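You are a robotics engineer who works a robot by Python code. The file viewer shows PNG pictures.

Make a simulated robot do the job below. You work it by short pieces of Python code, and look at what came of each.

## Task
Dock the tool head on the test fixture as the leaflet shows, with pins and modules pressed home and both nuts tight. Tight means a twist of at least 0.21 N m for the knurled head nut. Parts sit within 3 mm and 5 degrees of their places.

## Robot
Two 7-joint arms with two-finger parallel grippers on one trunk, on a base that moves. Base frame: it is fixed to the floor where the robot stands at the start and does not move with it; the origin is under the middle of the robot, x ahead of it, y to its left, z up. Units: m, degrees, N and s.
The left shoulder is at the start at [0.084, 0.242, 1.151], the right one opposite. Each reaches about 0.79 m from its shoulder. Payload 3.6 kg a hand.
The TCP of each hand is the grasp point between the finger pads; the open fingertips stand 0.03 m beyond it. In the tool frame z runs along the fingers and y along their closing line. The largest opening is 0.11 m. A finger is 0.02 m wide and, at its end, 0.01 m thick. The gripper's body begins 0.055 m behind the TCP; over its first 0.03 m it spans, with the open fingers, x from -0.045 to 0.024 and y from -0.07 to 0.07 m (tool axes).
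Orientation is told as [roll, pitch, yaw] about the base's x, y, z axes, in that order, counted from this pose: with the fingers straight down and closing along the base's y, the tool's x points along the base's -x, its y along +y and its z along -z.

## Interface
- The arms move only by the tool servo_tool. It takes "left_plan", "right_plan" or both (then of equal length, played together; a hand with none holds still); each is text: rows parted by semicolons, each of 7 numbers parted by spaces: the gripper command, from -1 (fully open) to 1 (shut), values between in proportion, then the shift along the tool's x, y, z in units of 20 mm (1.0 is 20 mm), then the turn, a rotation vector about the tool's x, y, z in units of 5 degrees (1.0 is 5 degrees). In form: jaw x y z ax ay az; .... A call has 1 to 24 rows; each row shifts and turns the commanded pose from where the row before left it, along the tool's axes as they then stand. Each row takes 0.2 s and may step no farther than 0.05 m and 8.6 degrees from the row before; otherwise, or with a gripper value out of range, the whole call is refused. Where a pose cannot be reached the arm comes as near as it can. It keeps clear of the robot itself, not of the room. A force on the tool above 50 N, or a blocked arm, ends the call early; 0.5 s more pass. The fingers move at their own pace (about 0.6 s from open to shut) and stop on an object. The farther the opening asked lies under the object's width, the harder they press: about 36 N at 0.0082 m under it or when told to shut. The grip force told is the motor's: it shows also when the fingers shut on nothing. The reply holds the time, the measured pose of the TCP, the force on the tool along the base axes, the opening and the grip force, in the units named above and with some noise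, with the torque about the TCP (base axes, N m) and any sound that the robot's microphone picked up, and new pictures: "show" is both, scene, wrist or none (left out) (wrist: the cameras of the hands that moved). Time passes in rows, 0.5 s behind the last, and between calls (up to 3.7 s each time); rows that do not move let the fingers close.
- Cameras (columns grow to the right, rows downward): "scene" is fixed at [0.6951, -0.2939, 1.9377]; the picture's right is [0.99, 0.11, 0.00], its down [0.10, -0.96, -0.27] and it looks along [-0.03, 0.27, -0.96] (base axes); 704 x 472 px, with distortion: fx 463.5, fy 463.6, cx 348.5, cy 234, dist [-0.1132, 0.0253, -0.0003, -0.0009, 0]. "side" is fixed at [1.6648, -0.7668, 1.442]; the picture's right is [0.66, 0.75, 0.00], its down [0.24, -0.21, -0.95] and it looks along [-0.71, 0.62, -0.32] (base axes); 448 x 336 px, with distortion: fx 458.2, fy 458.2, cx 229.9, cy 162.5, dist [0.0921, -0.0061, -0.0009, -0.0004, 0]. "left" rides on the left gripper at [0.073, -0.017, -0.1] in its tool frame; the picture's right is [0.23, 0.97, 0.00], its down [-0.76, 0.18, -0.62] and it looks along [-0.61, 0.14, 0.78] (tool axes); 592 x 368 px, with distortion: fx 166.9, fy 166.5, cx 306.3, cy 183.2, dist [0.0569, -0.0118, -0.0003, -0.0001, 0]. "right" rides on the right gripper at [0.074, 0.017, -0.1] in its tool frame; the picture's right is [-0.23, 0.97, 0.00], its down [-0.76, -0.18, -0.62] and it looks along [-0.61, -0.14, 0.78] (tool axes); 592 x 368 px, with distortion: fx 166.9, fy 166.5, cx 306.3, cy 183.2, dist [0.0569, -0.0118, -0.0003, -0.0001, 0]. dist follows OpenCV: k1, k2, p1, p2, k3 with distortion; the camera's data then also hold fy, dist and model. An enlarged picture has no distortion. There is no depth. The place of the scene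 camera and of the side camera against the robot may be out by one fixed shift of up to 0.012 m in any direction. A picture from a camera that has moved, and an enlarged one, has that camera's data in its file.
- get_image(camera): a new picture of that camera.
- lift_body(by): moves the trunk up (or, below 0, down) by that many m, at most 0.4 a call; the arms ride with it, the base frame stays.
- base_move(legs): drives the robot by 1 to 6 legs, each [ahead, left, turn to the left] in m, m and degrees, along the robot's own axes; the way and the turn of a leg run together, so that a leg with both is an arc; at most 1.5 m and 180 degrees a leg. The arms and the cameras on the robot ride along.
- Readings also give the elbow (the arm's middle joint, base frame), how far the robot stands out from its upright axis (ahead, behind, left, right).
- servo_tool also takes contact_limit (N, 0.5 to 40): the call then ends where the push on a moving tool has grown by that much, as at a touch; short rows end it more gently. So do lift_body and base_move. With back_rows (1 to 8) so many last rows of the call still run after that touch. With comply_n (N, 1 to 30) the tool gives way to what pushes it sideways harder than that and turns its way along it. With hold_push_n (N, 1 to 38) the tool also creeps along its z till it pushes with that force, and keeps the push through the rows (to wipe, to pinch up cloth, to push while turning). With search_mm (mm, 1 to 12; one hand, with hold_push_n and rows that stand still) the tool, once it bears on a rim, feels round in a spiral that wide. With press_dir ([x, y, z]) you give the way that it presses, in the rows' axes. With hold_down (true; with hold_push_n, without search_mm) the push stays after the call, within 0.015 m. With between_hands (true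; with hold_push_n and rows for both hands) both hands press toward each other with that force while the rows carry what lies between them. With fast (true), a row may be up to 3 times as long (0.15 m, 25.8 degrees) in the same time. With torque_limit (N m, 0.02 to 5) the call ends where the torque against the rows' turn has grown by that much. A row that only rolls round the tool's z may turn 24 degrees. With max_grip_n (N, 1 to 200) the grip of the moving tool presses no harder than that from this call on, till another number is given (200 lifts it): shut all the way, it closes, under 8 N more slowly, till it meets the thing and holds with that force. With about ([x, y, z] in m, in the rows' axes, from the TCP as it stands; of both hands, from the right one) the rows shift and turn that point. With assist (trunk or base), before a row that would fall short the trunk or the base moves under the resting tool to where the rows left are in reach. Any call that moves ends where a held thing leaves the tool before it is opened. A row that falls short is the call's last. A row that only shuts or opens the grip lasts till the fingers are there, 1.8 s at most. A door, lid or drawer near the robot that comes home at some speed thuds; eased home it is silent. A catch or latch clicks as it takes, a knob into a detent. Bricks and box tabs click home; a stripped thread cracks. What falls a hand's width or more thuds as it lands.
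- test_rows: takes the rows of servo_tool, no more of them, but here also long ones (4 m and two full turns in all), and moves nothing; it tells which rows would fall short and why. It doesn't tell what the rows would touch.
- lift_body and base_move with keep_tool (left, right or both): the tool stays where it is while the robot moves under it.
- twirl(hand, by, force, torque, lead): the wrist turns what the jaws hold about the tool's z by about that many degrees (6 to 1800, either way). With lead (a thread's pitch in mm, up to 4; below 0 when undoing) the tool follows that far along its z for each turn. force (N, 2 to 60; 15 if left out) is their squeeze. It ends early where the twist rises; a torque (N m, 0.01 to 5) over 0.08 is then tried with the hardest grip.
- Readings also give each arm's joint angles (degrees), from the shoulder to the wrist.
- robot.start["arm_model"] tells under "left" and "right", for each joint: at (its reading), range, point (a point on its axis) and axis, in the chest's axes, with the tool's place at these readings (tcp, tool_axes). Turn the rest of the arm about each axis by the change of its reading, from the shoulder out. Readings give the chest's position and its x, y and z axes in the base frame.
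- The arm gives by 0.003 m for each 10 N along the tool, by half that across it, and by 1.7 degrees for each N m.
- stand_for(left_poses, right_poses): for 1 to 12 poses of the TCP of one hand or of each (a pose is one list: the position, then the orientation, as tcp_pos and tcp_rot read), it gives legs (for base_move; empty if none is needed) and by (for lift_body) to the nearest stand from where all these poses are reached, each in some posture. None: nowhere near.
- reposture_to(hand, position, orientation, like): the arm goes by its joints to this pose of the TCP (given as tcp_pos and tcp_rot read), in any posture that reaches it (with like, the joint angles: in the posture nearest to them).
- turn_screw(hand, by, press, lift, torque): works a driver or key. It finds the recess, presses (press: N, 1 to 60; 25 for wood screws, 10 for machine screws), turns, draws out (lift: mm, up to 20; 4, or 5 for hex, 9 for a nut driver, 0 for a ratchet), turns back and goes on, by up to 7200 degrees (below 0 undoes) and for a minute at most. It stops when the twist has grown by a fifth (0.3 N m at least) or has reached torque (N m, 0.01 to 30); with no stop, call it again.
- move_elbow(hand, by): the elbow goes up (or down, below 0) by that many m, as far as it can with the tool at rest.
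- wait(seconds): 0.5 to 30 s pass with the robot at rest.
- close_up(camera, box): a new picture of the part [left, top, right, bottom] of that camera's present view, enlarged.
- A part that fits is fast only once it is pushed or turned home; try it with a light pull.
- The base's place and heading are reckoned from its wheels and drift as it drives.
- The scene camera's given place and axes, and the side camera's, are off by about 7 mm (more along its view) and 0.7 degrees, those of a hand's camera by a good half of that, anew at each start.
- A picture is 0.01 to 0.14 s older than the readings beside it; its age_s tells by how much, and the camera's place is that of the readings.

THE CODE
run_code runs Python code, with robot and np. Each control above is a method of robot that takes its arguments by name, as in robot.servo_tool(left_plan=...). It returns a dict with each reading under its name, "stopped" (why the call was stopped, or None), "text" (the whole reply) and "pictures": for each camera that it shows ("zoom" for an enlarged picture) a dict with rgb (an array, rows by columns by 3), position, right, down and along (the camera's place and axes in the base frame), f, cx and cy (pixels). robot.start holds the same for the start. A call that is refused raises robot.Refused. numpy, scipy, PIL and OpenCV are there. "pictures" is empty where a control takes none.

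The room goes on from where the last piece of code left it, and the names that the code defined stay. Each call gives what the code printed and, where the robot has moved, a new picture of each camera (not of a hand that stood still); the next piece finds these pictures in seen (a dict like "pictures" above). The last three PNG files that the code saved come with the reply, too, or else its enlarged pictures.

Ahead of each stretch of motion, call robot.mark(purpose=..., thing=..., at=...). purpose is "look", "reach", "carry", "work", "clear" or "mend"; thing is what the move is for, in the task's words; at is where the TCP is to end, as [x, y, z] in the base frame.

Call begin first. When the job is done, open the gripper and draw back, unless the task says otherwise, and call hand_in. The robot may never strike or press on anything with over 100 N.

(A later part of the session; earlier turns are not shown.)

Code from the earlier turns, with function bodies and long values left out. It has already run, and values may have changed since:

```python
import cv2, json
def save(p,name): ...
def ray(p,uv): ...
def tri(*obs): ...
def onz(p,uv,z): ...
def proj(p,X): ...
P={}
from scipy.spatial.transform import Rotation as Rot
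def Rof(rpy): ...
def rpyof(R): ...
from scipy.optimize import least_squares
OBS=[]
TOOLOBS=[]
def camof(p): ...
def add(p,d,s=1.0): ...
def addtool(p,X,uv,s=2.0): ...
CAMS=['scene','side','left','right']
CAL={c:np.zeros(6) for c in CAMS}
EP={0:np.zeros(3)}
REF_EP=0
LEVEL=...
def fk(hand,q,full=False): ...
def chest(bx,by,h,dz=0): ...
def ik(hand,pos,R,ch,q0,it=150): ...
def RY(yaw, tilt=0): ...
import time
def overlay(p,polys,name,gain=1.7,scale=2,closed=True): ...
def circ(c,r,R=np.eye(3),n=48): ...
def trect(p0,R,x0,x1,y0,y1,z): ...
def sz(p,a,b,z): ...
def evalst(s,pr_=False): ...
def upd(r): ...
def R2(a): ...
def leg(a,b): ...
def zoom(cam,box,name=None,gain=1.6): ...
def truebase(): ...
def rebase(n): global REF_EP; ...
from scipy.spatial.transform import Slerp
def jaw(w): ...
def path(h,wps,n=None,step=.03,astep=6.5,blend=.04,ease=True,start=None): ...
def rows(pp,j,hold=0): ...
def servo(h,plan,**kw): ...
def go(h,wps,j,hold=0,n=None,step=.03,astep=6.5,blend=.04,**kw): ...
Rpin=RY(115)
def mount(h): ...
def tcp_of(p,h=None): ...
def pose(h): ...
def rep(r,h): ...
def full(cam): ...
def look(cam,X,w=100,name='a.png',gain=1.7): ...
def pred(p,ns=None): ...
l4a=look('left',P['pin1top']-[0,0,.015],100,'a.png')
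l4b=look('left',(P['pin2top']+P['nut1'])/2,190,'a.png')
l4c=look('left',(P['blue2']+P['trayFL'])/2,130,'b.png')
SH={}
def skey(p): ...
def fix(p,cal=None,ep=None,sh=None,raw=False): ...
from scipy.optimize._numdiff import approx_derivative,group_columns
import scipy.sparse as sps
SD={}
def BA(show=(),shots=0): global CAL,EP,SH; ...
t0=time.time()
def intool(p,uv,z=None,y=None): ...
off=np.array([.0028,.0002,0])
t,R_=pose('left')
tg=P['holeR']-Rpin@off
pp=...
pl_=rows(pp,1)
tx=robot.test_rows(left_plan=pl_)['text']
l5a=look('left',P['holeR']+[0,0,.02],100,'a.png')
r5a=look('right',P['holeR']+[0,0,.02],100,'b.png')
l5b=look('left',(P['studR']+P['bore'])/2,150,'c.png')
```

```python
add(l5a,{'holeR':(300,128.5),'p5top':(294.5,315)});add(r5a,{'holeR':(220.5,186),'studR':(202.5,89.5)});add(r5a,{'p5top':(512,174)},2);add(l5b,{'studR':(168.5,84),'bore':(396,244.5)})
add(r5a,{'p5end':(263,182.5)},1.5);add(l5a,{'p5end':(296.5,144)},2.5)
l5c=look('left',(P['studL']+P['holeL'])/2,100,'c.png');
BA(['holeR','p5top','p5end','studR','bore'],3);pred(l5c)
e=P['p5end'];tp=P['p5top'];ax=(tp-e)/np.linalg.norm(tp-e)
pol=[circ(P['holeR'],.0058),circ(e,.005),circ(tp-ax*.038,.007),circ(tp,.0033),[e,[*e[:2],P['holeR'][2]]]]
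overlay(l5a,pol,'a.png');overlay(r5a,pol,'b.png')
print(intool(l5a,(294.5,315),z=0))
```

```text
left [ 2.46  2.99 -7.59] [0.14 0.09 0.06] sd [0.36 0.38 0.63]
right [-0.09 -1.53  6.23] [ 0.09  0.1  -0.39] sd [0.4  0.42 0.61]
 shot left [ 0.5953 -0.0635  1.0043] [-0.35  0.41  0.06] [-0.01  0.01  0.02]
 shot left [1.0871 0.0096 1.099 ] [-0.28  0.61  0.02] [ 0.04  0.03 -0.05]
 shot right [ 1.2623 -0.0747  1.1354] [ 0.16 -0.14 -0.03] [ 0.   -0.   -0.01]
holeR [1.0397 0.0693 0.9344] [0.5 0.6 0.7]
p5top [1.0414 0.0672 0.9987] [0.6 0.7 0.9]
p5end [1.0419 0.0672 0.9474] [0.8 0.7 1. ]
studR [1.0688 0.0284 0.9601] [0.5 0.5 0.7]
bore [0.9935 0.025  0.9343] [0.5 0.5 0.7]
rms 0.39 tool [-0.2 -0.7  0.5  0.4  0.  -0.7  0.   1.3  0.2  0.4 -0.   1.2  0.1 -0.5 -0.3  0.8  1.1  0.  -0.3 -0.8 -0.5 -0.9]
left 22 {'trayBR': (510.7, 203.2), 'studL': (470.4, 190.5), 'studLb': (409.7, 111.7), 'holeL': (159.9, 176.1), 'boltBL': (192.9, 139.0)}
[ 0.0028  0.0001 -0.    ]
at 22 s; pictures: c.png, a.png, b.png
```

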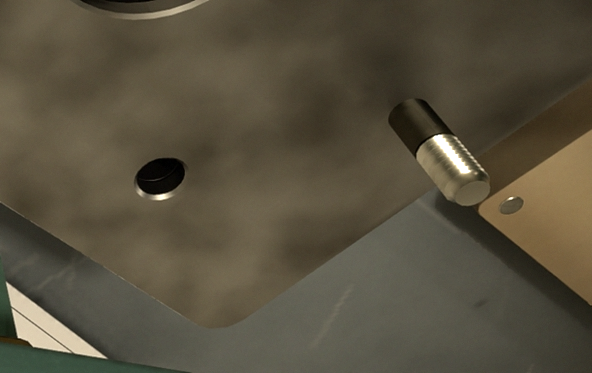

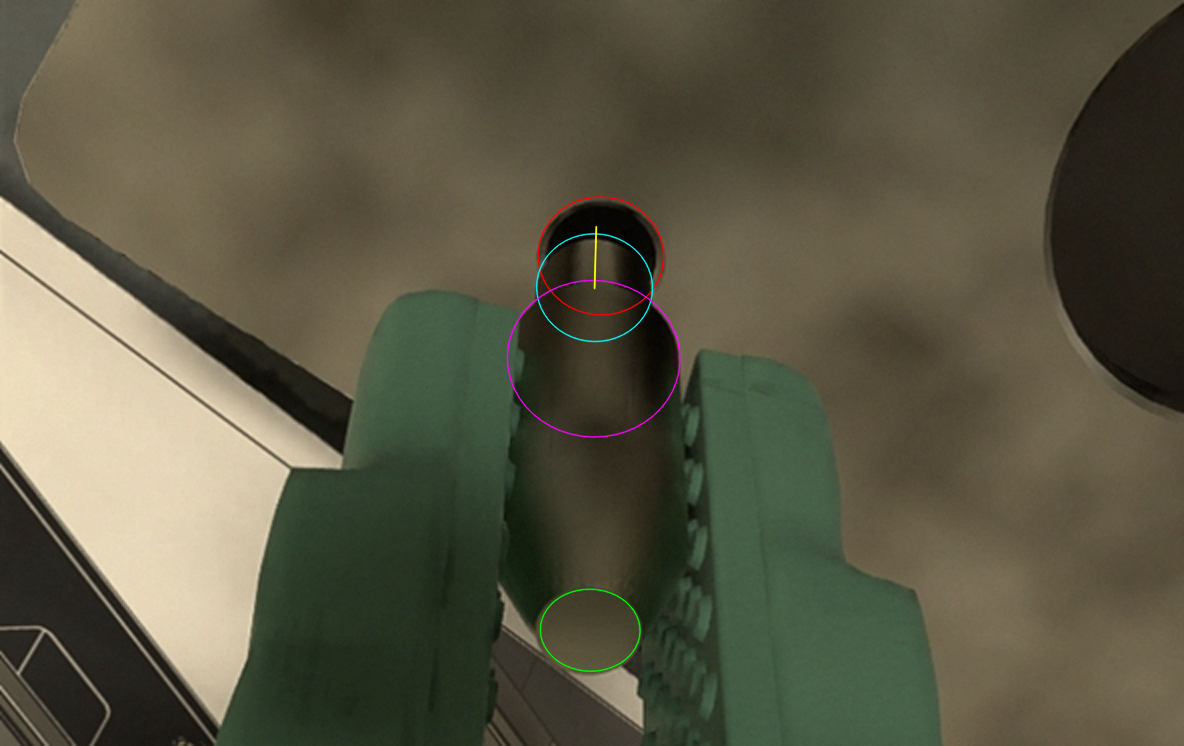

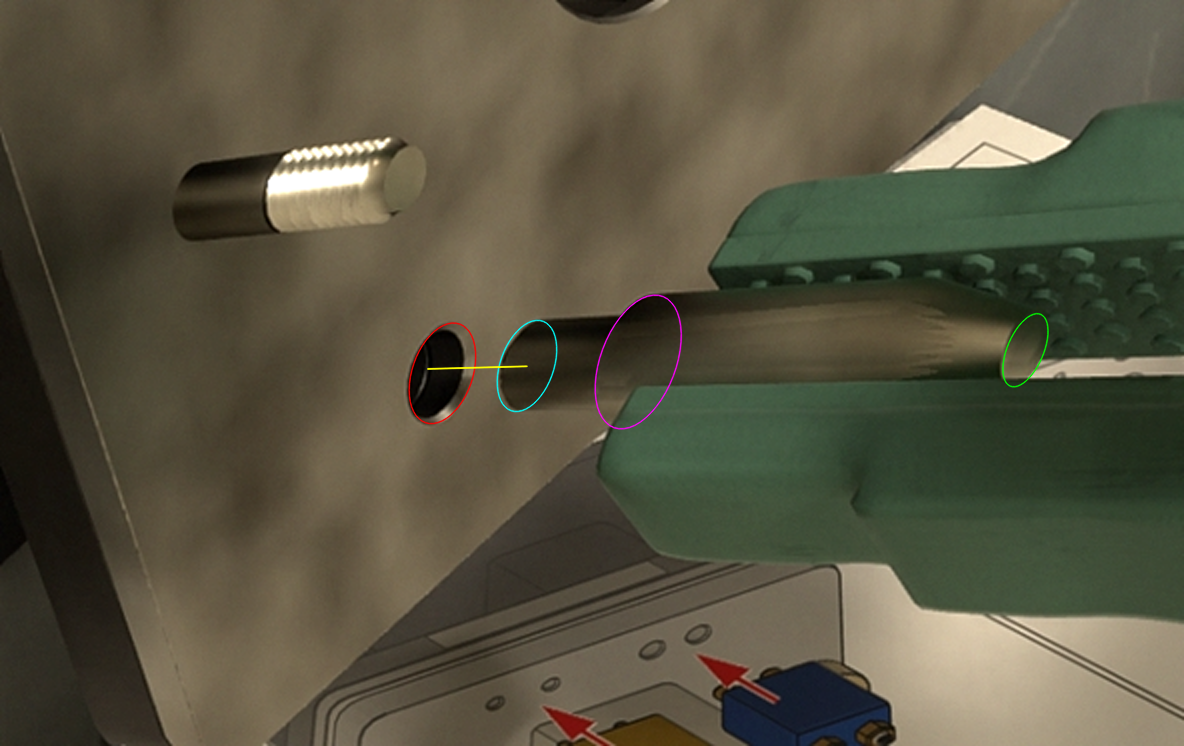

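```python
add(l5c,{'studL':(472,193),'holeL':(160.5,178.5),'trayBR':(511.5,205)})
def rel(h,steps,j,hold=0,Rend=None,nrot=1,**kw):
    t,R_=pose(h);pp=[(t,R_)]
    sl=Slerp([0,1],Rot.from_matrix([R_,R_ if Rend is None else Rend]))
    for i,s in enumerate(steps): pp.append((pp[-1][0]+np.array(s)/1000,sl(min(1,(i+1)/nrot)).as_matrix()))
    return servo(h,rows(pp,j,hold),**kw)
robot.mark(purpose="carry",thing="first pin",at=[1.039,.071,.973])
r=rel('left',[[-1.2,1.2,-3],[-.7,.7,-3],[0,0,-3]]+[[0,0,-2]]*8,1,contact_limit=7)
l6=look('left',P['holeR']+[0,0,.02],100,'a.png');r6=look('right',P['holeR']+[0,0,.02],100,'b.png')
```

```text
t 24.8 stop: stopped in row 10 (left hand): the force on the tool changed by as much as was asked; the commanded pose now lies on the row's line, as far along as the tool got | left tcp [1.036  0.0724 0.9855] [ -0.26   0.1  115.21] read [1.0368, 0.0725, 0.985] F [1.6, -0.6, 0.0] T [-0.08, -0.04, -0.01] open 0.0125 grip 35.8 q [93.6, -12.1, -98.8, 54.7, -117.1, 97.7, -113.2] {"left joints allow a turn about the tool's z of": [60.0, -300.0], 'stopped in row 10 (left hand)': "the force on the tool changed by as much as was asked; the commanded pose now lies on the row's line, as far along as the tool got"}
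at 25 s; pictures: scene, left, side, a.png, b.png
```

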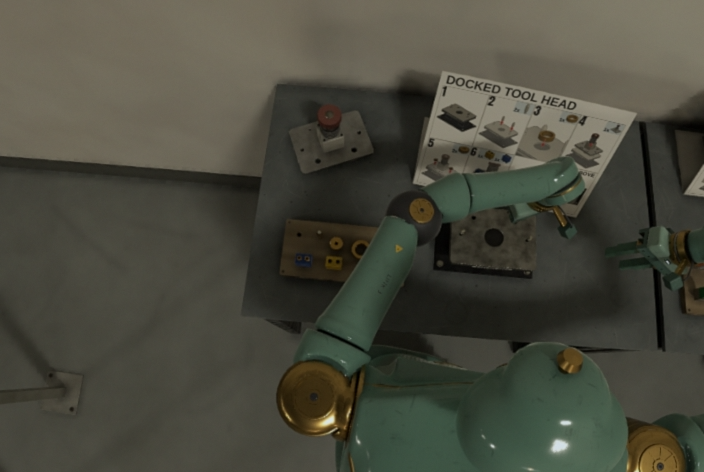

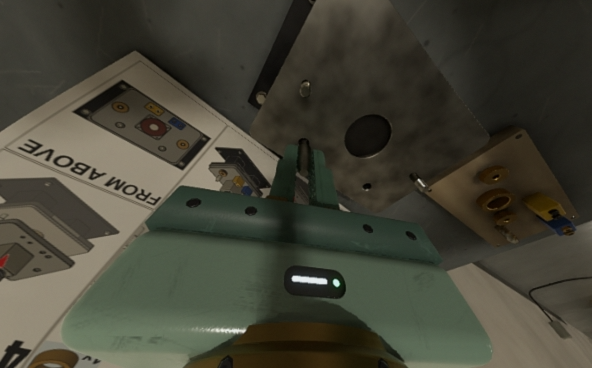

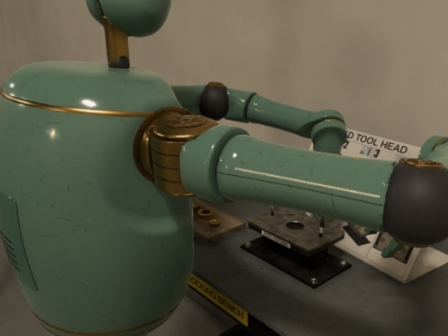

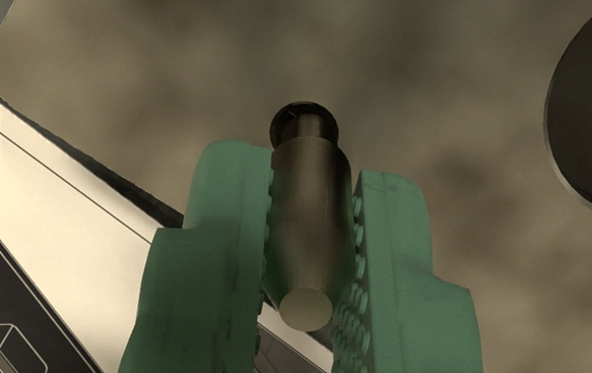

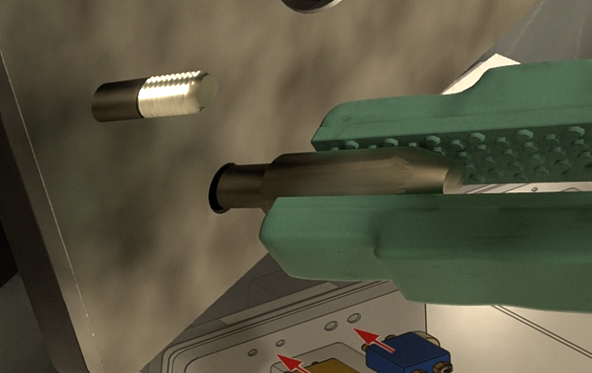

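```python
t,R_=pose('left');d=R_@(intool(l6,(304,132.5),z=.051)-intool(l6,(308,139.5),z=.051))*1000;print(d)
robot.mark(purpose="work",thing="first pin",at=[1.038,.071,.972])
r=rel('left',[[d[0],d[1],0]],1)
r=servo('left','1 0 0 0 0 0 0; 1 0 0 0 0 0 0; 1 0 0 0 0 0 0',hold_push_n=25,search_mm=3);print(r['text'])
l6=look('left',P['holeR']+[0,0,.02],100,'a.png');r6=look('right',P['holeR']+[0,0,.02],100,'b.png')
```

```text
[ 1.3322 -0.5955  0.0062]
t 25.7 stop: None | left tcp [1.0375 0.0714 0.9838] [ -0.33  -0.03 115.22] read [1.0381, 0.0724, 0.9839] F [0.4, 0.7, 1.3] T [0.02, 0.03, 0.0] open 0.0125 grip 36.1 q [93.5, -12.4, -98.9, 54.6, -117.2, 97.7, -113.0] {"left joints allow a turn about the tool's z of": [60.0, -300.0]}
t 29.3 stop: stopped in row 3 (left hand): it sank and bears again, or is held from two sides; the commanded pose is now the measured one | left tcp [1.0389 0.072  0.9723] [ -0.24   0.24 115.12] read [1.0382, 0.0723, 0.9716] F [-0.3, -0.3, 0.9] T [-0.03, 0.07, -0.01] open 0.0125 grip 35.9 q [92.2, -12.9, -99.6, 53.2, -117.1, 96.5, -113.3] {'left_mean force': [-1.01, 1.59, 7.53], 'right_mean force': [0.07, -0.04, 0.17], "left joints allow a turn about the tool's z of": [60.0, -300.0], 'the left tool went since the first touch': [0.0, 0.0003, -0.0092], 'heard': 'snap', 'stopped in row 3 (left hand)': 'it sank and bears again, or is held from two sides; the commanded pose is now the measured one'}
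time: 29.3
left_tcp_pos: [1.0382, 0.0723, 0.9716]
left_tcp_rot: [-0.1, 0.2, 115.1]
left_contact_force: [-0.3, -0.3, 0.9]
left_mean force: [-1.01, 1.59, 7.53]
left_torque: [-0.03, 0.07, -0.01]
left_opening: 0.0125
left_grasp_force: 35.9
left_joint angles: [92.2, -12.9, -99.6, 53.2, -117.1, 96.5, -113.3]
left_elbow: [0.7783, -0.0475, 1.2064]
right_tcp_pos: [1.2501, -0.0099, 1.0293]
right_tcp_rot: [26.9, 8.2, 73.8]
right_contact_force: [-0.5, -0.6, 0.4]
right_mean force: [0.07, -0.04, 0.17]
right_torque: [0.02, 0.01, 0.02]
right_opening: 0.0438
right_grasp_force: 0.0
right_joint angles: [99.6, 73.2, -100.6, 103.7, -88.9, 84.8, -166.6]
right_elbow: [1.439, -0.2825, 1.2354]
left joints allow a turn about the tool's z of: [60.0, -300.0]
the left tool went since the first touch: [0.0, 0.0003, -0.0092]
trunk travel left (down, up): [-0.349, 0.415]
robot x, y, heading: [0.8949, -0.4144, 85.2]
stands out: [0.555, 0.307, 0.306, 0.598]
chest position: [0.8966, -0.3748, 1.2354]
chest axes: [[0.0791, 0.991, -0.1079], [-0.9968, 0.0795, 0.0002], [0.0088, 0.1076, 0.9942]]
heard: snap
stopped in row 3 (left hand): it sank and bears again, or is held from two sides; the commanded pose is now the measured one
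at 29 s; pictures: scene, left, side, a.png, b.png
```

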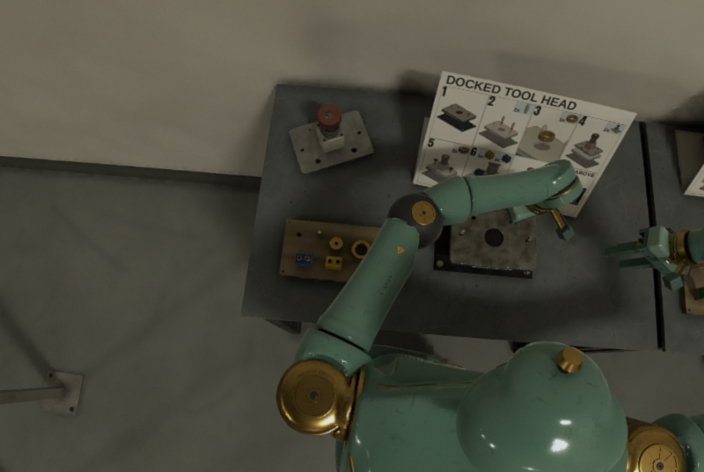

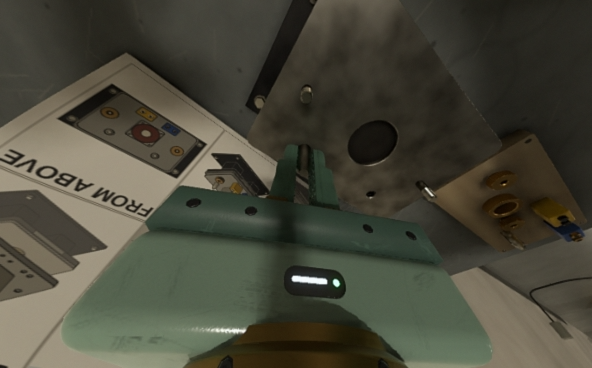

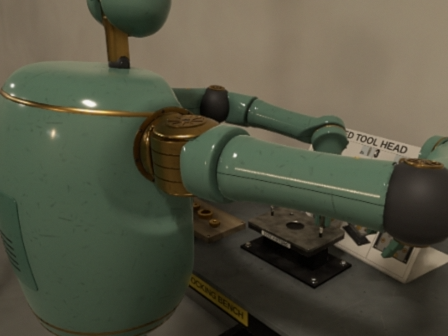

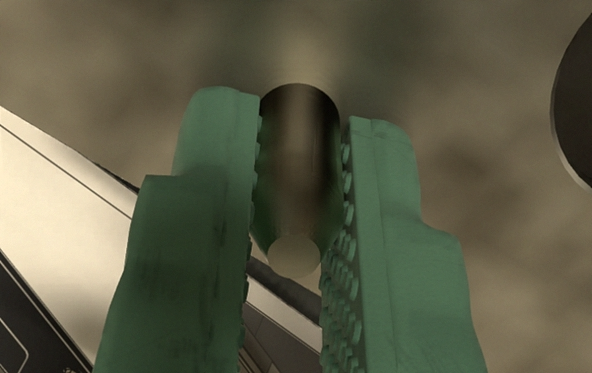

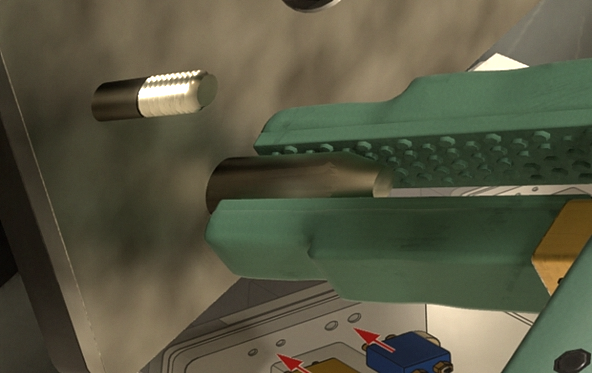

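```python
robot.mark(purpose="work",thing="first pin",at=[1.039,.072,.974])
r=rel('left',[[0,0,1],[0,0,.8]],1,hold=3)
```

```text
t 30.3 stop: None | left tcp [1.0389 0.072  0.9724] [ -0.24   0.27 115.13] read [1.0382, 0.0723, 0.9716] F [-2.0, -1.0, -1.2] T [-0.04, 0.06, 0.0] open 0.0125 grip 35.6 q [92.2, -12.9, -99.6, 53.3, -117.0, 96.4, -113.2] {'left_mean force': [-0.43, -0.99, -1.93], 'right_mean force': [0.16, 0.15, 0.31], "left joints allow a turn about the tool's z of": [60.0, -300.0]}
at 30 s; pictures: scene, side
```

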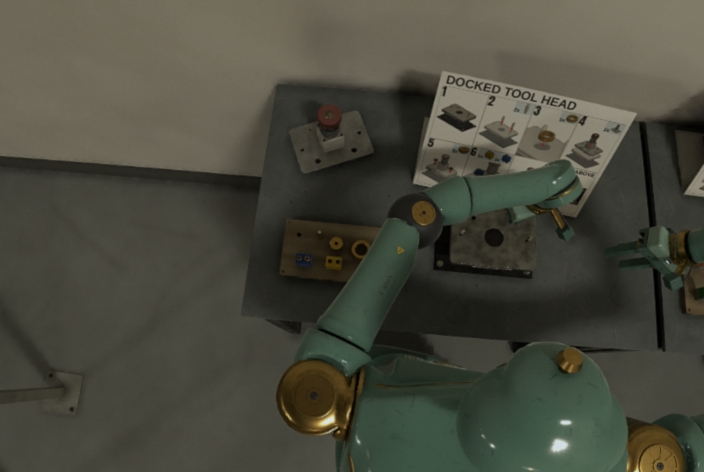

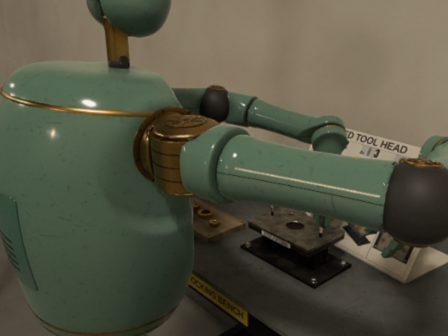

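```python
r=rel('left',[[0,0,1.2]],1,hold=2)
assert r['left_mean force'][2]<-3 and pose('left')[0][2]<.974
t,R_=pose('left')
robot.mark(purpose="clear",thing="first pin",at=[t[0],t[1],1.03])
r=servo('left','%.3f 0 0 0 0 0 0'%jaw(.036))
robot.mark(purpose="reach",thing="second pin",at=[*P['pin2top'][:2],.9045])
g=P['pin2top']
pp=path('left',[([t[0],t[1],1.04],Rpin),([.85,.04,1.04],Rpin),([g[0],g[1],1.0],Rpin),([g[0],g[1],.948],Rpin)],n=20,blend=.035)
pl_=rows(pp,jaw(.036));tx=robot.test_rows(left_plan=pl_)['text'];print(tx);assert 'every' in tx
r=servo('left',pl_)
l7a=look('left',g-[0,0,.01],100,'a.png');pred(l7a)
l7b=look('left',(P['nut1']+P['ring'])/2,190,'b.png');pred(l7b)
r7=look('right',P['holeR']+[0,0,.02],100,'c.png')
```

```text
t 31.0 stop: None | left tcp [1.0389 0.0721 0.9723] [ -0.19   0.33 115.14] read [1.0382, 0.0724, 0.9716] F [-0.9, -2.7, -8.0] T [-0.06, 0.09, 0.01] open 0.0125 grip 36.4 q [92.2, -12.8, -99.6, 53.3, -117.0, 96.5, -113.3] {'left_mean force': [-0.89, -1.73, -7.24], 'right_mean force': [0.05, 0.13, -0.78], "left joints allow a turn about the tool's z of": [60.0, -300.0]}
t 33.2 stop: None | left tcp [1.038  0.0711 0.9714] [ -0.27   0.25 115.25] read [1.0373, 0.0737, 0.9728] F [-0.5, 0.0, 0.2] T [-0.01, 0.04, 0.02] open 0.0366 grip 0.0 q [92.3, -12.7, -99.6, 53.5, -117.0, 96.4, -113.1] {'left_mean force': [-0.17, 0.31, -0.43], 'right_mean force': [-0.02, -0.03, -0.09], "left joints allow a turn about the tool's z of": [60.0, -300.0]}
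every row is in reach
t 37.7 stop: None | left tcp [ 0.5975 -0.0054  0.9487] [ -0.21  -0.06 115.1 ] read [0.5968, -0.0042, 0.949] F [-0.1, 0.1, -0.6] T [0.02, 0.0, 0.02] open 0.0366 grip 0.1 q [96.9, 70.2, -109.3, 120.4, -125.3, 87.6, -124.4] {"left joints allow a turn about the tool's z of": [50.0, -320.0]}
left 27 {'pin1top': (513.3, 354.9), 'pin2top': (295.9, 211.3)}
left 28 {'nut1': (375.8, 262.7), 'ring': (192.9, 82.1), 'yel1': (503.8, 133.8), 'yel2': (439.6, 72.6)}
at 38 s; pictures: scene, left, side, a.png, b.png, c.png
```

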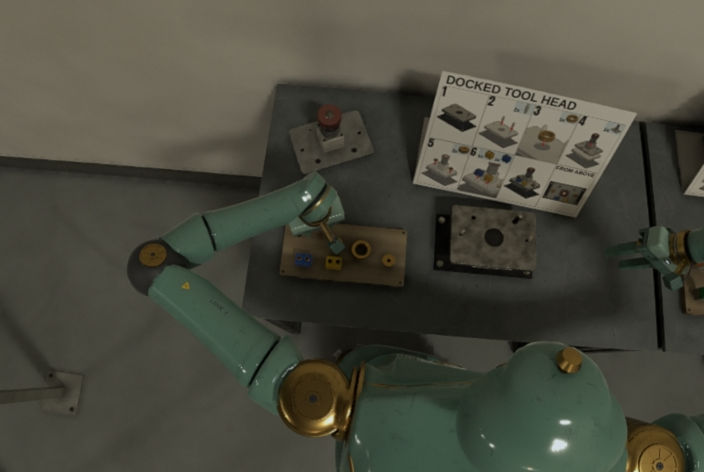

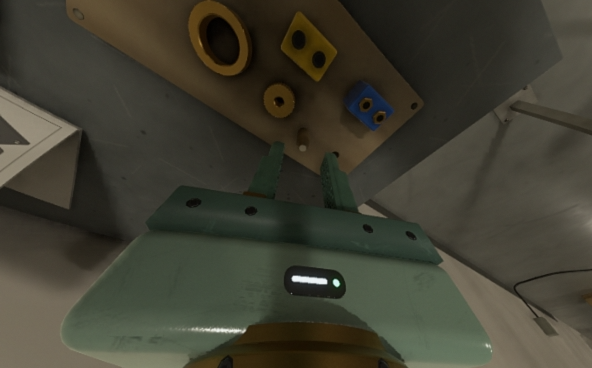

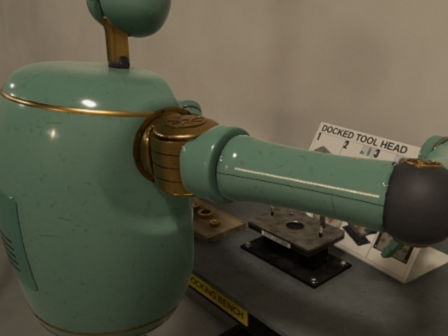

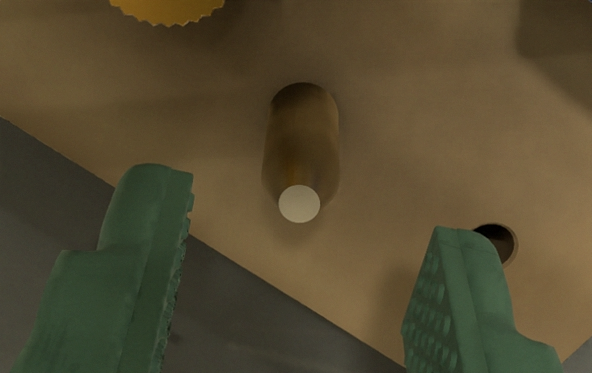

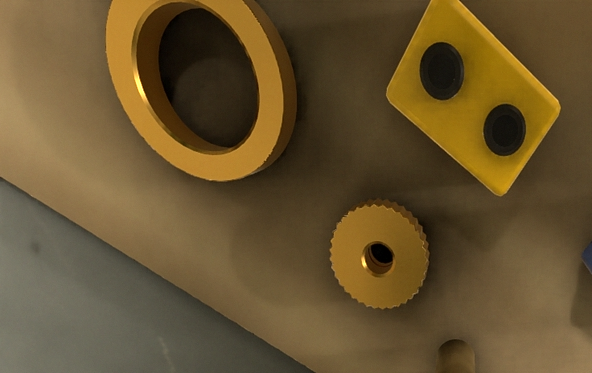

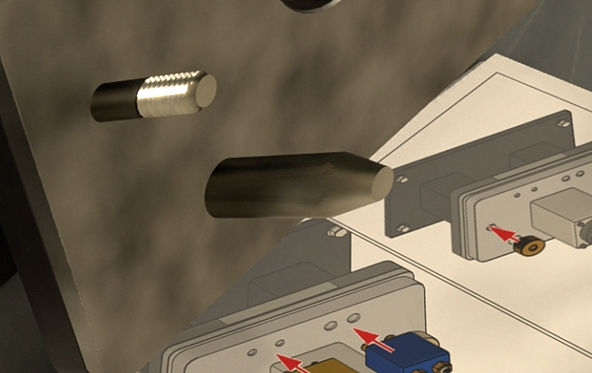

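```python
add(l7a,{'pin2top':(299.5,204)});add(l7b,{'nut1':(378,259.5),'ring':(195.5,78),'yel1':(506,130),'yel2':(441,70.5)},1.3)
BA(['pin2top','ring','nut1'],1)
def pose(h):
    p=full(h);t,R_=tcp_of(p);s=SH.get(skey(p))
    if s is not None:
        Q=cv2.Rodrigues(np.array(s[3:]))[0];t=p['position']+s[:3]+Q@(t-p['position']);R_=Q@R_
    return t,R_
g=P['pin2top']
r=go('left',[([g[0],g[1],.936],Rpin),([g[0],g[1],.9045],Rpin)],jaw(.036),step=.011)
r=servo('left','1 0 0 0 0 0 0')
l8a=look('left',g-[0,0,.015],100,'a.png');pred(l8a)
```

```text
left [ 2.53  3.08 -7.53] [0.17 0.07 0.03] sd [0.34 0.36 0.63]
right [-0.05 -1.51  6.2 ] [ 0.09  0.09 -0.41] sd [0.4  0.42 0.6 ]
 shot left [ 0.6439 -0.0649  1.0487] [0.01 0.51 0.77] [ 0.04  0.01 -0.02]
pin2top [ 0.599  -0.0049  0.9042] [0.5 0.6 0.8]
ring [ 0.6996 -0.0268  0.8798] [0.5 0.5 0.8]
nut1 [ 0.6398 -0.0196  0.8808] [0.5 0.5 0.8]
rms 0.4 tool [-0.1 -0.7  0.5  0.4  0.1 -0.7  0.   1.4  0.2  0.3 -0.   1.2  0.1 -0.5 -0.3  0.9  1.1 -0.  -0.3 -0.8 -0.5 -0.9]
t 39.0 stop: None | left tcp [ 0.5972 -0.0034  0.9061] [ -0.2   -0.16 115.05] read [0.5976, -0.001, 0.9071] F [-0.6, 0.3, -0.2] T [0.0, 0.03, 0.02] open 0.0366 grip 0.1 q [90.7, 67.6, -110.3, 116.8, -127.3, 80.9, -121.2] {"left joints allow a turn about the tool's z of": [50.0, -320.0]}
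t 39.5 stop: None | left tcp [ 0.5974 -0.0039  0.9058] [ -0.19  -0.15 115.03] read [0.5986, -0.0025, 0.9057] F [-0.2, -0.5, 0.4] T [0.02, 0.02, -0.02] open 0.0126 grip 36.1 q [90.6, 67.7, -110.3, 116.9, -127.3, 80.8, -121.1] {'left_mean force': [0.35, -0.07, 0.3], 'right_mean force': [0.12, 0.23, 0.06], "left joints allow a turn about the tool's z of": [50.0, -320.0]}
left 30 {'pin2top': (290.5, 243.1)}
at 40 s; pictures: scene, left, side, a.png
```

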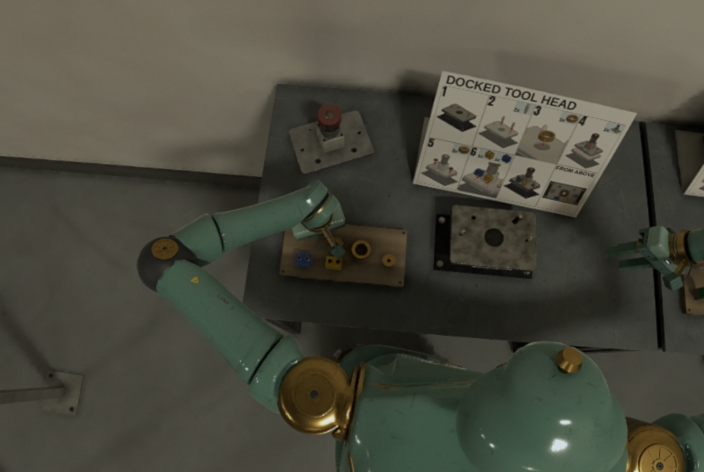

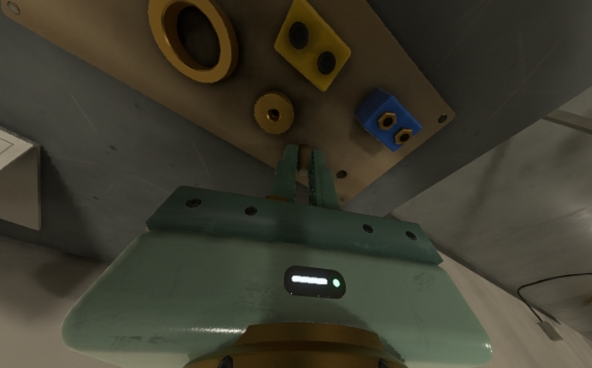

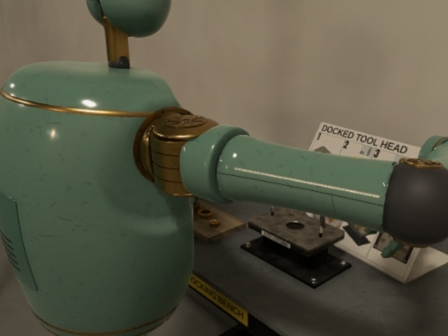

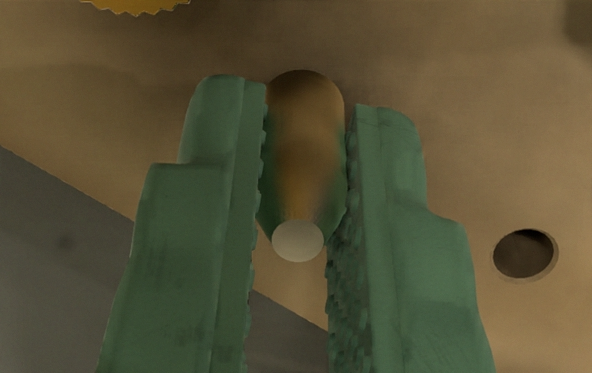

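```python
off=intool(l8a,(298,241),z=.0015);print(off)
t,R_=pose('left');tg=P['holeL']-Rpin@[off[0],off[1],0]
robot.mark(purpose="carry",thing="second pin",at=[*tg[:2],.974])
pp=path('left',[(t+[0,0,.03],None)],n=3)
pp+=path('left',[([t[0],t[1],1.0],Rpin),([.78,.04,1.04],Rpin),([*tg[:2],1.04],Rpin),([*tg[:2],.996],Rpin)],n=18,start=pp[-1],blend=.04)[1:]
pl_=rows(pp,1);tx=robot.test_rows(left_plan=pl_)['text'];print(tx);assert 'every' in tx
r=servo('left',pl_)
l9a=look('left',P['holeL']+[0,0,.02],100,'a.png');pred(l9a)
r9a=look('right',P['holeL']+[0,0,.02],100,'b.png');pred(r9a)
l9b=look('left',(P['studL']+P['bore'])/2,150,'c.png');pred(l9b)
```

```text
[ 0.0022 -0.0001  0.0015]
every row is in reach
t 44.1 stop: None | left tcp [0.947  0.0694 0.9938] [  0.4    0.1  114.97] read [0.9483, 0.0696, 0.994] F [-0.8, 0.1, -1.1] T [0.0, 0.0, 0.05] open 0.0126 grip 36.2 q [96.5, 5.9, -99.9, 78.2, -116.9, 96.8, -107.8] {"left joints allow a turn about the tool's z of": [60.0, -300.0]}
left 31 {'studLb': (579.5, 39.1), 'holeL': (296.9, 135.4), 'boltBL': (441.0, 168.4)}
right 32 {'holeL': (200.6, 203.8), 'bore': (45.3, 142.9), 'hBig2': (489.1, 242.5), 'hS2': (467.1, 364.4), 'hB1': (538.9, 350.3), 'boltBL': (61.7, 180.7)}
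left 33 {'studL': (431.0, 309.1), 'studLb': (405.5, 266.7), 'holeL': (215.3, 331.5), 'bore': (152.2, 49.2), 'boltFL': (545.2, 102.4), 'boltBL': (312.3, 353.7)}
at 44 s; pictures: scene, left, side, a.png, b.png, c.png
```

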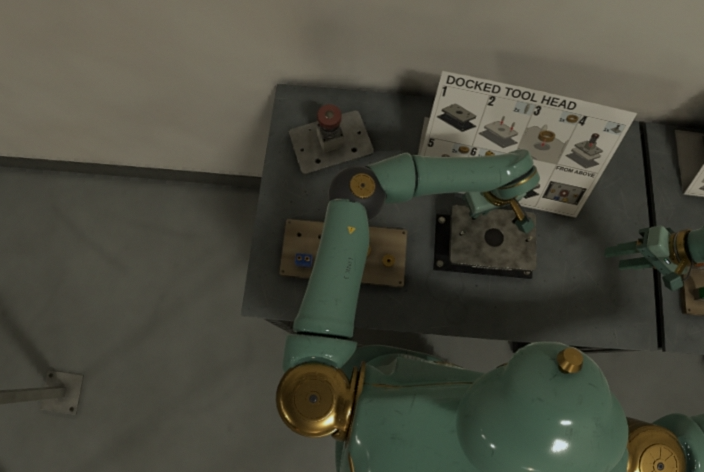

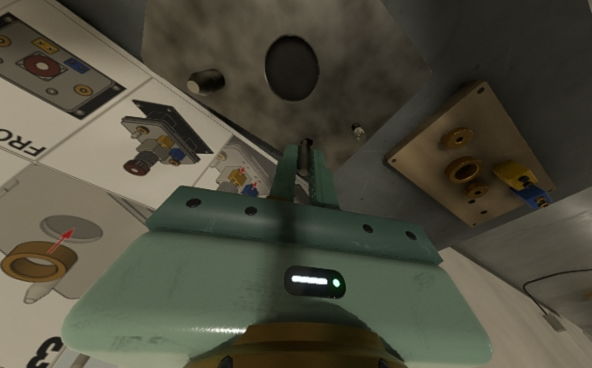

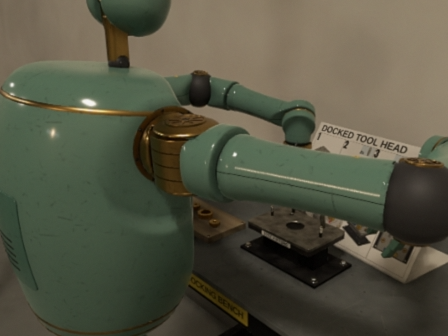

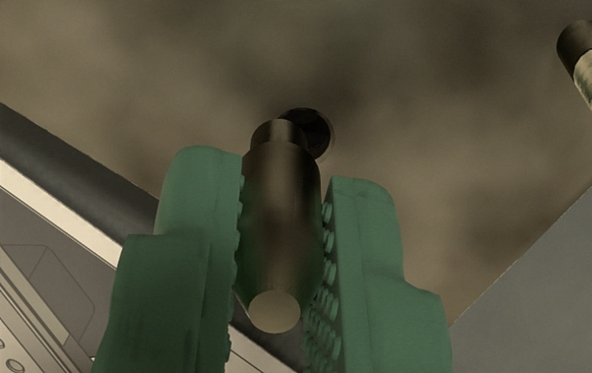

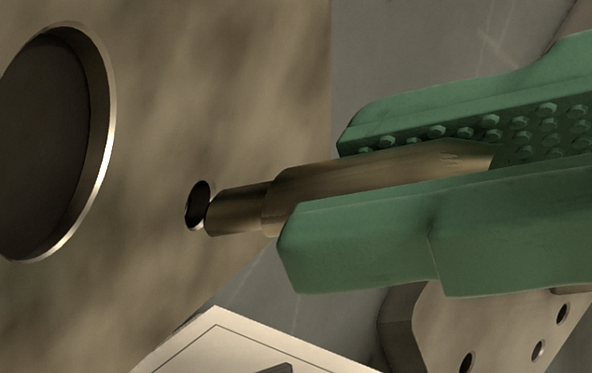

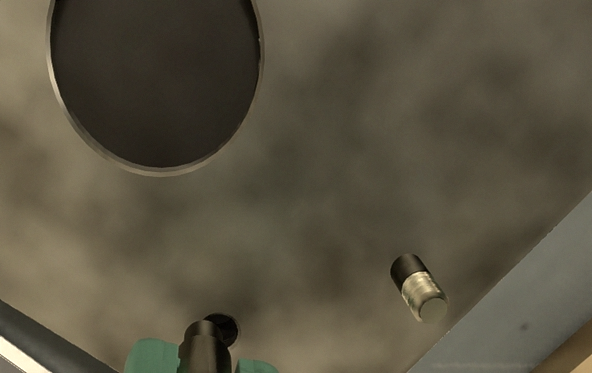

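```python
add(l9a,{'holeL':(303,135)},1.3);add(r9a,{'holeL':(199,205)},1.3);add(l9a,{'p9end':(278,144.5)},2);add(r9a,{'p9end':(215,213)},2);add(l9b,{'studL':(434,310)})
BA(['holeL','p9end'],2)
d=(P['holeL']-P['p9end'])*1000;print(d)
r=rel('left',[[d[0]*.6,d[1]*.6,d[2]*.3],[d[0]*.4,d[1]*.4,d[2]*.3]],1,Rend=Rpin,nrot=2)
l10=look('left',P['holeL']+[0,0,.02],100,'a.png');pred(l10)
r10=look('right',P['holeL']+[0,0,.02],100,'b.png')
```

```text
left [ 2.51  3.09 -7.56] [0.18 0.07 0.03] sd [0.33 0.36 0.62]
right [-0.04 -1.49  6.19] [ 0.11  0.09 -0.41] sd [0.39 0.41 0.6 ]
 shot left [0.9941 0.0105 1.0938] [0.54 0.23 0.12] [ 0.03 -0.03 -0.01]
 shot right [ 1.2622 -0.0746  1.1355] [-0.08 -0.03  0.13] [0.   0.02 0.01]
holeL [0.944  0.0662 0.9343] [0.5 0.5 0.7]
p9end [0.9481 0.0677 0.9404] [0.7 0.6 0.9]
rms 0.4 tool [-0.2 -0.7  0.5  0.4 -0.  -0.6 -0.   1.4  0.2  0.3  0.   1.2  0.1 -0.4 -0.3  0.9  1.1  0.  -0.3 -0.8 -0.5 -0.9]
[-4.05   -1.4788 -6.1042]
t 45.0 stop: None | left tcp [0.9427 0.0678 0.9905] [ -0.12   0.29 115.02] read [0.9434, 0.07, 0.9907] F [0.2, 0.4, -0.8] T [-0.01, -0.03, 0.01] open 0.0126 grip 35.8 q [96.1, 7.1, -99.8, 79.6, -117.2, 96.1, -107.2] {"left joints allow a turn about the tool's z of": [70.0, -300.0]}
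left 34 {'studLb': (586.3, 34.9), 'holeL': (299.5, 131.9), 'boltBL': (454.3, 167.0), 'p9end': (275.1, 139.8)}
at 45 s; pictures: scene, left, side, a.png, b.png
```

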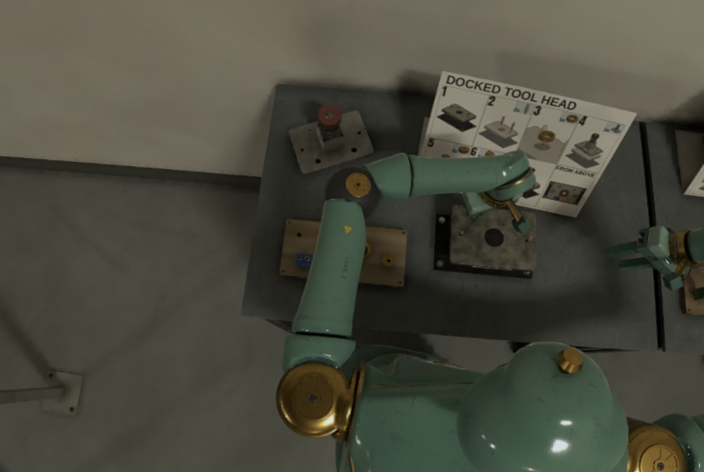

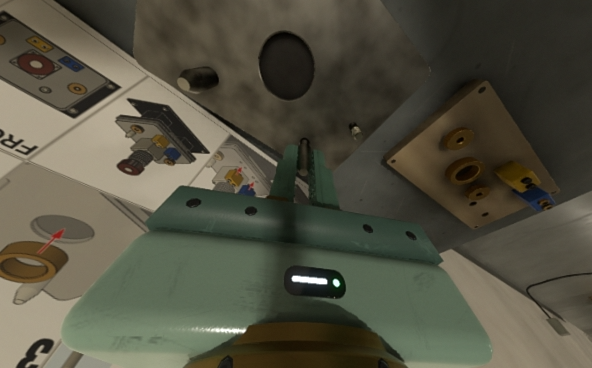

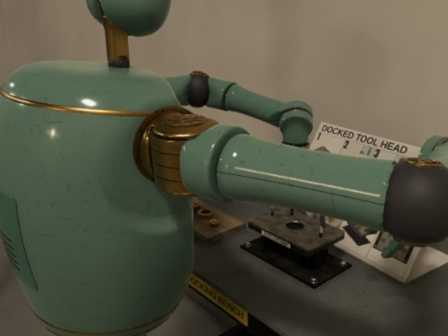

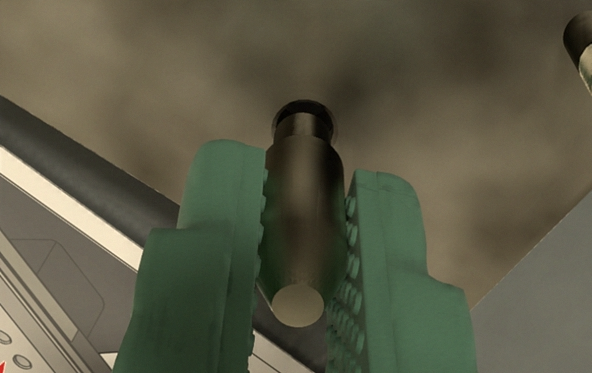

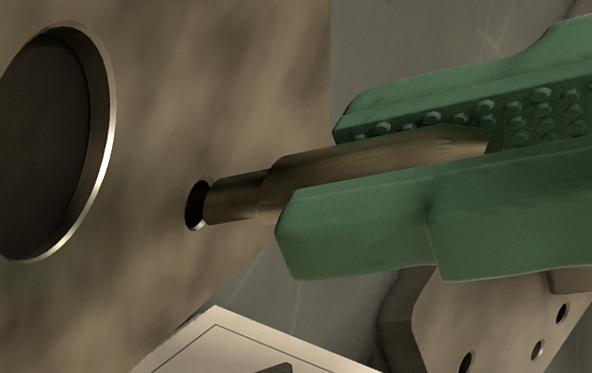

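```python
robot.mark(purpose="work",thing="second pin",at=[.943,.068,.974])
r=servo('left','1 0 0 0 0 0 0; 1 0 0 0 0 0 0; 1 0 0 0 0 0 0',hold_push_n=25,search_mm=3)
if pose('left')[0][2]<.976:
    r=rel('left',[[0,0,1.4],[0,0,1.3]],1,hold=3)
l10=look('left',P['holeL']+[0,0,.02],100,'a.png')
r10=look('right',P['holeL']+[0,0,.02],100,'b.png')
```

```text
t 48.7 stop: stopped in row 3 (left hand): it sank and bears again, or is held from two sides; the commanded pose is now the measured one | left tcp [0.9433 0.068  0.9751] [  0.37   0.1  114.94] read [0.9428, 0.0678, 0.9739] F [-0.7, 0.0, 1.2] T [-0.1, -0.03, -0.04] open 0.0126 grip 36.0 q [94.6, 6.4, -100.9, 78.4, -117.6, 94.7, -107.0] {'left_mean force': [-0.92, 0.62, 6.89], 'right_mean force': [-0.02, -0.03, -0.02], "left joints allow a turn about the tool's z of": [70.0, -300.0], 'the left tool went since the first touch': [0.0004, 0.0002, -0.0092], 'heard': 'snap', 'stopped in row 3 (left hand)': 'it sank and bears again, or is held from two sides; the commanded pose is now the measured one'}
t 49.8 stop: None | left tcp [0.9433 0.068  0.9751] [  0.4    0.11 114.94] read [0.9428, 0.0679, 0.9739] F [-0.8, -3.1, -3.6] T [-0.03, -0.02, -0.01] open 0.0126 grip 36.0 q [94.6, 6.4, -101.0, 78.4, -117.6, 94.7, -107.0] {'left_mean force': [-0.64, -2.97, -2.95], 'right_mean force': [-0.27, 0.24, 0.11], "left joints allow a turn about the tool's z of": [70.0, -300.0]}
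at 50 s; pictures: scene, left, side, a.png, b.png
```

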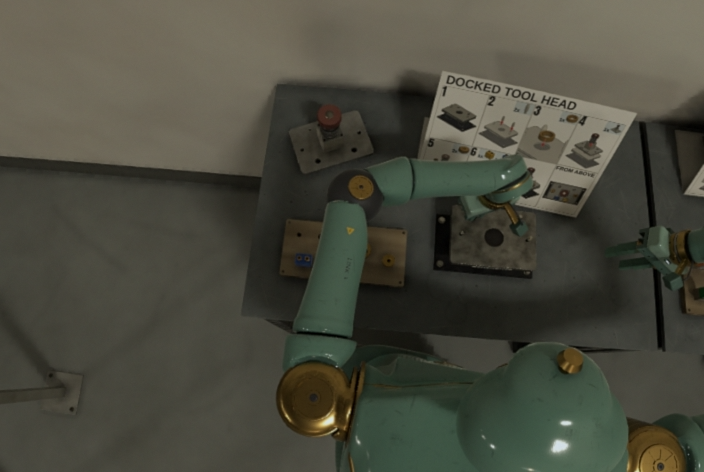

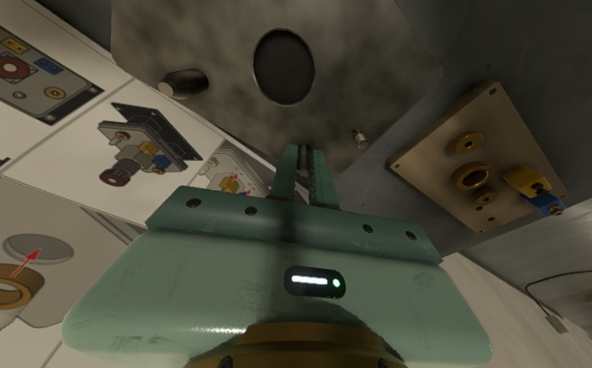

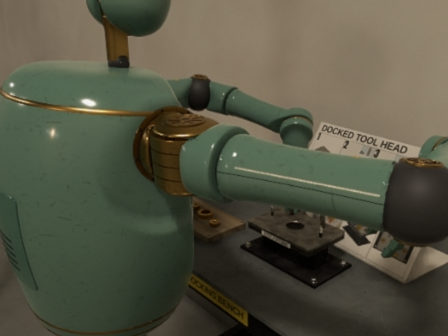

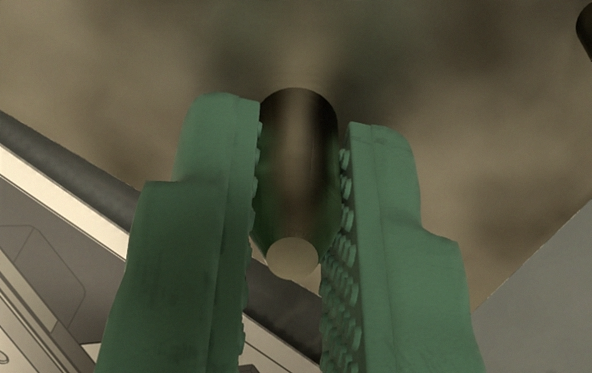

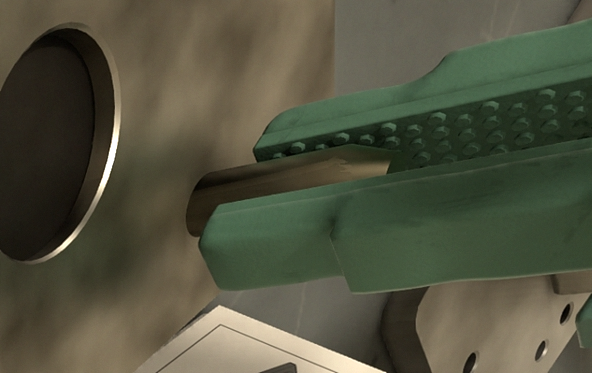

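```python
t,R_=pose('left')
robot.mark(purpose="clear",thing="second pin",at=[t[0],t[1],1.03])
r=servo('left','%.3f 0 0 0 0 0 0'%jaw(.03))
g=P['ring'];Rring=RY(110)
robot.mark(purpose="reach",thing="ring",at=[g[0],g[1],.904])
pp=path('left',[([t[0],t[1],1.04],Rpin),([.84,.03,1.035],Rpin),([g[0],g[1],.99],Rring),([g[0],g[1],.93],Rring)],n=18,blend=.035)
pl_=rows(pp,[jaw(w) for w in np.linspace(.03,.059,5)]+[jaw(.059)]*13);tx=robot.test_rows(left_plan=pl_)['text'];print(tx);assert 'every' in tx
r=servo('left',pl_)
l11a=look('left',g,130,None);pred(l11a)
l11b=look('left',P['nut2'],130,'b.png');pred(l11b)
r11=look('right',P['bore']+[0,.03,.02],120,None);pred(r11)
overlay(l11a,[circ(g,.0218),circ(g,.0155),circ(P['nut1'],.005)],'a.png')
overlay(r11,[circ(P['bore'],.0232),circ(P['bore']-[0,0,.007],.0222),circ(P['holeL']+[0,0,.038],.0033),circ(P['holeR']+[0,0,.038],.0033)],'c.png')
```

```text
t 50.4 stop: None | left tcp [0.9427 0.0684 0.9759] [  0.13   0.1  114.82] read [0.9427, 0.0698, 0.9764] F [-0.1, 0.8, -0.2] T [-0.02, 0.01, -0.01] open 0.0293 grip 0.0 q [94.8, 6.5, -100.8, 78.4, -117.5, 94.6, -107.1] {'left_mean force': [-0.59, -1.03, -1.31], 'right_mean force': [0.09, 0.17, -0.2], "left joints allow a turn about the tool's z of": [70.0, -300.0]}
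every row is in reach
t 54.4 stop: None | left tcp [ 0.7006 -0.0277  0.9308] [ -0.15  -0.14 110.  ] read [0.7014, -0.0278, 0.9295] F [0.0, 0.3, -0.7] T [0.01, -0.02, 0.0] open 0.0592 grip 0.1 q [93.0, 53.7, -109.9, 124.6, -130.1, 86.4, -107.0] {"left joints allow a turn about the tool's z of": [80.0, -310.0]}
left 38 {'nut1': (477.6, 326.0), 'ring': (296.8, 186.4)}
left 39 {'nut2': (292.6, 184.0)}
right 40 {'studR': (111.5, 254.0), 'studRb': (24.5, 263.2), 'holeL': (343.0, 140.2), 'bore': (215.7, 90.6), 'hBig2': (579.8, 171.8), 'hS2': (561.8, 271.7), 'boltBL': (229.4, 121.4), 'holeR': (127.4, 335.3), 'p5end': (162.7, 332.1), 'p5top': (370.6, 325.4), 'p9end': (356.9, 148.8)}
at 55 s; pictures: scene, left, side, b.png, a.png, c.png
```

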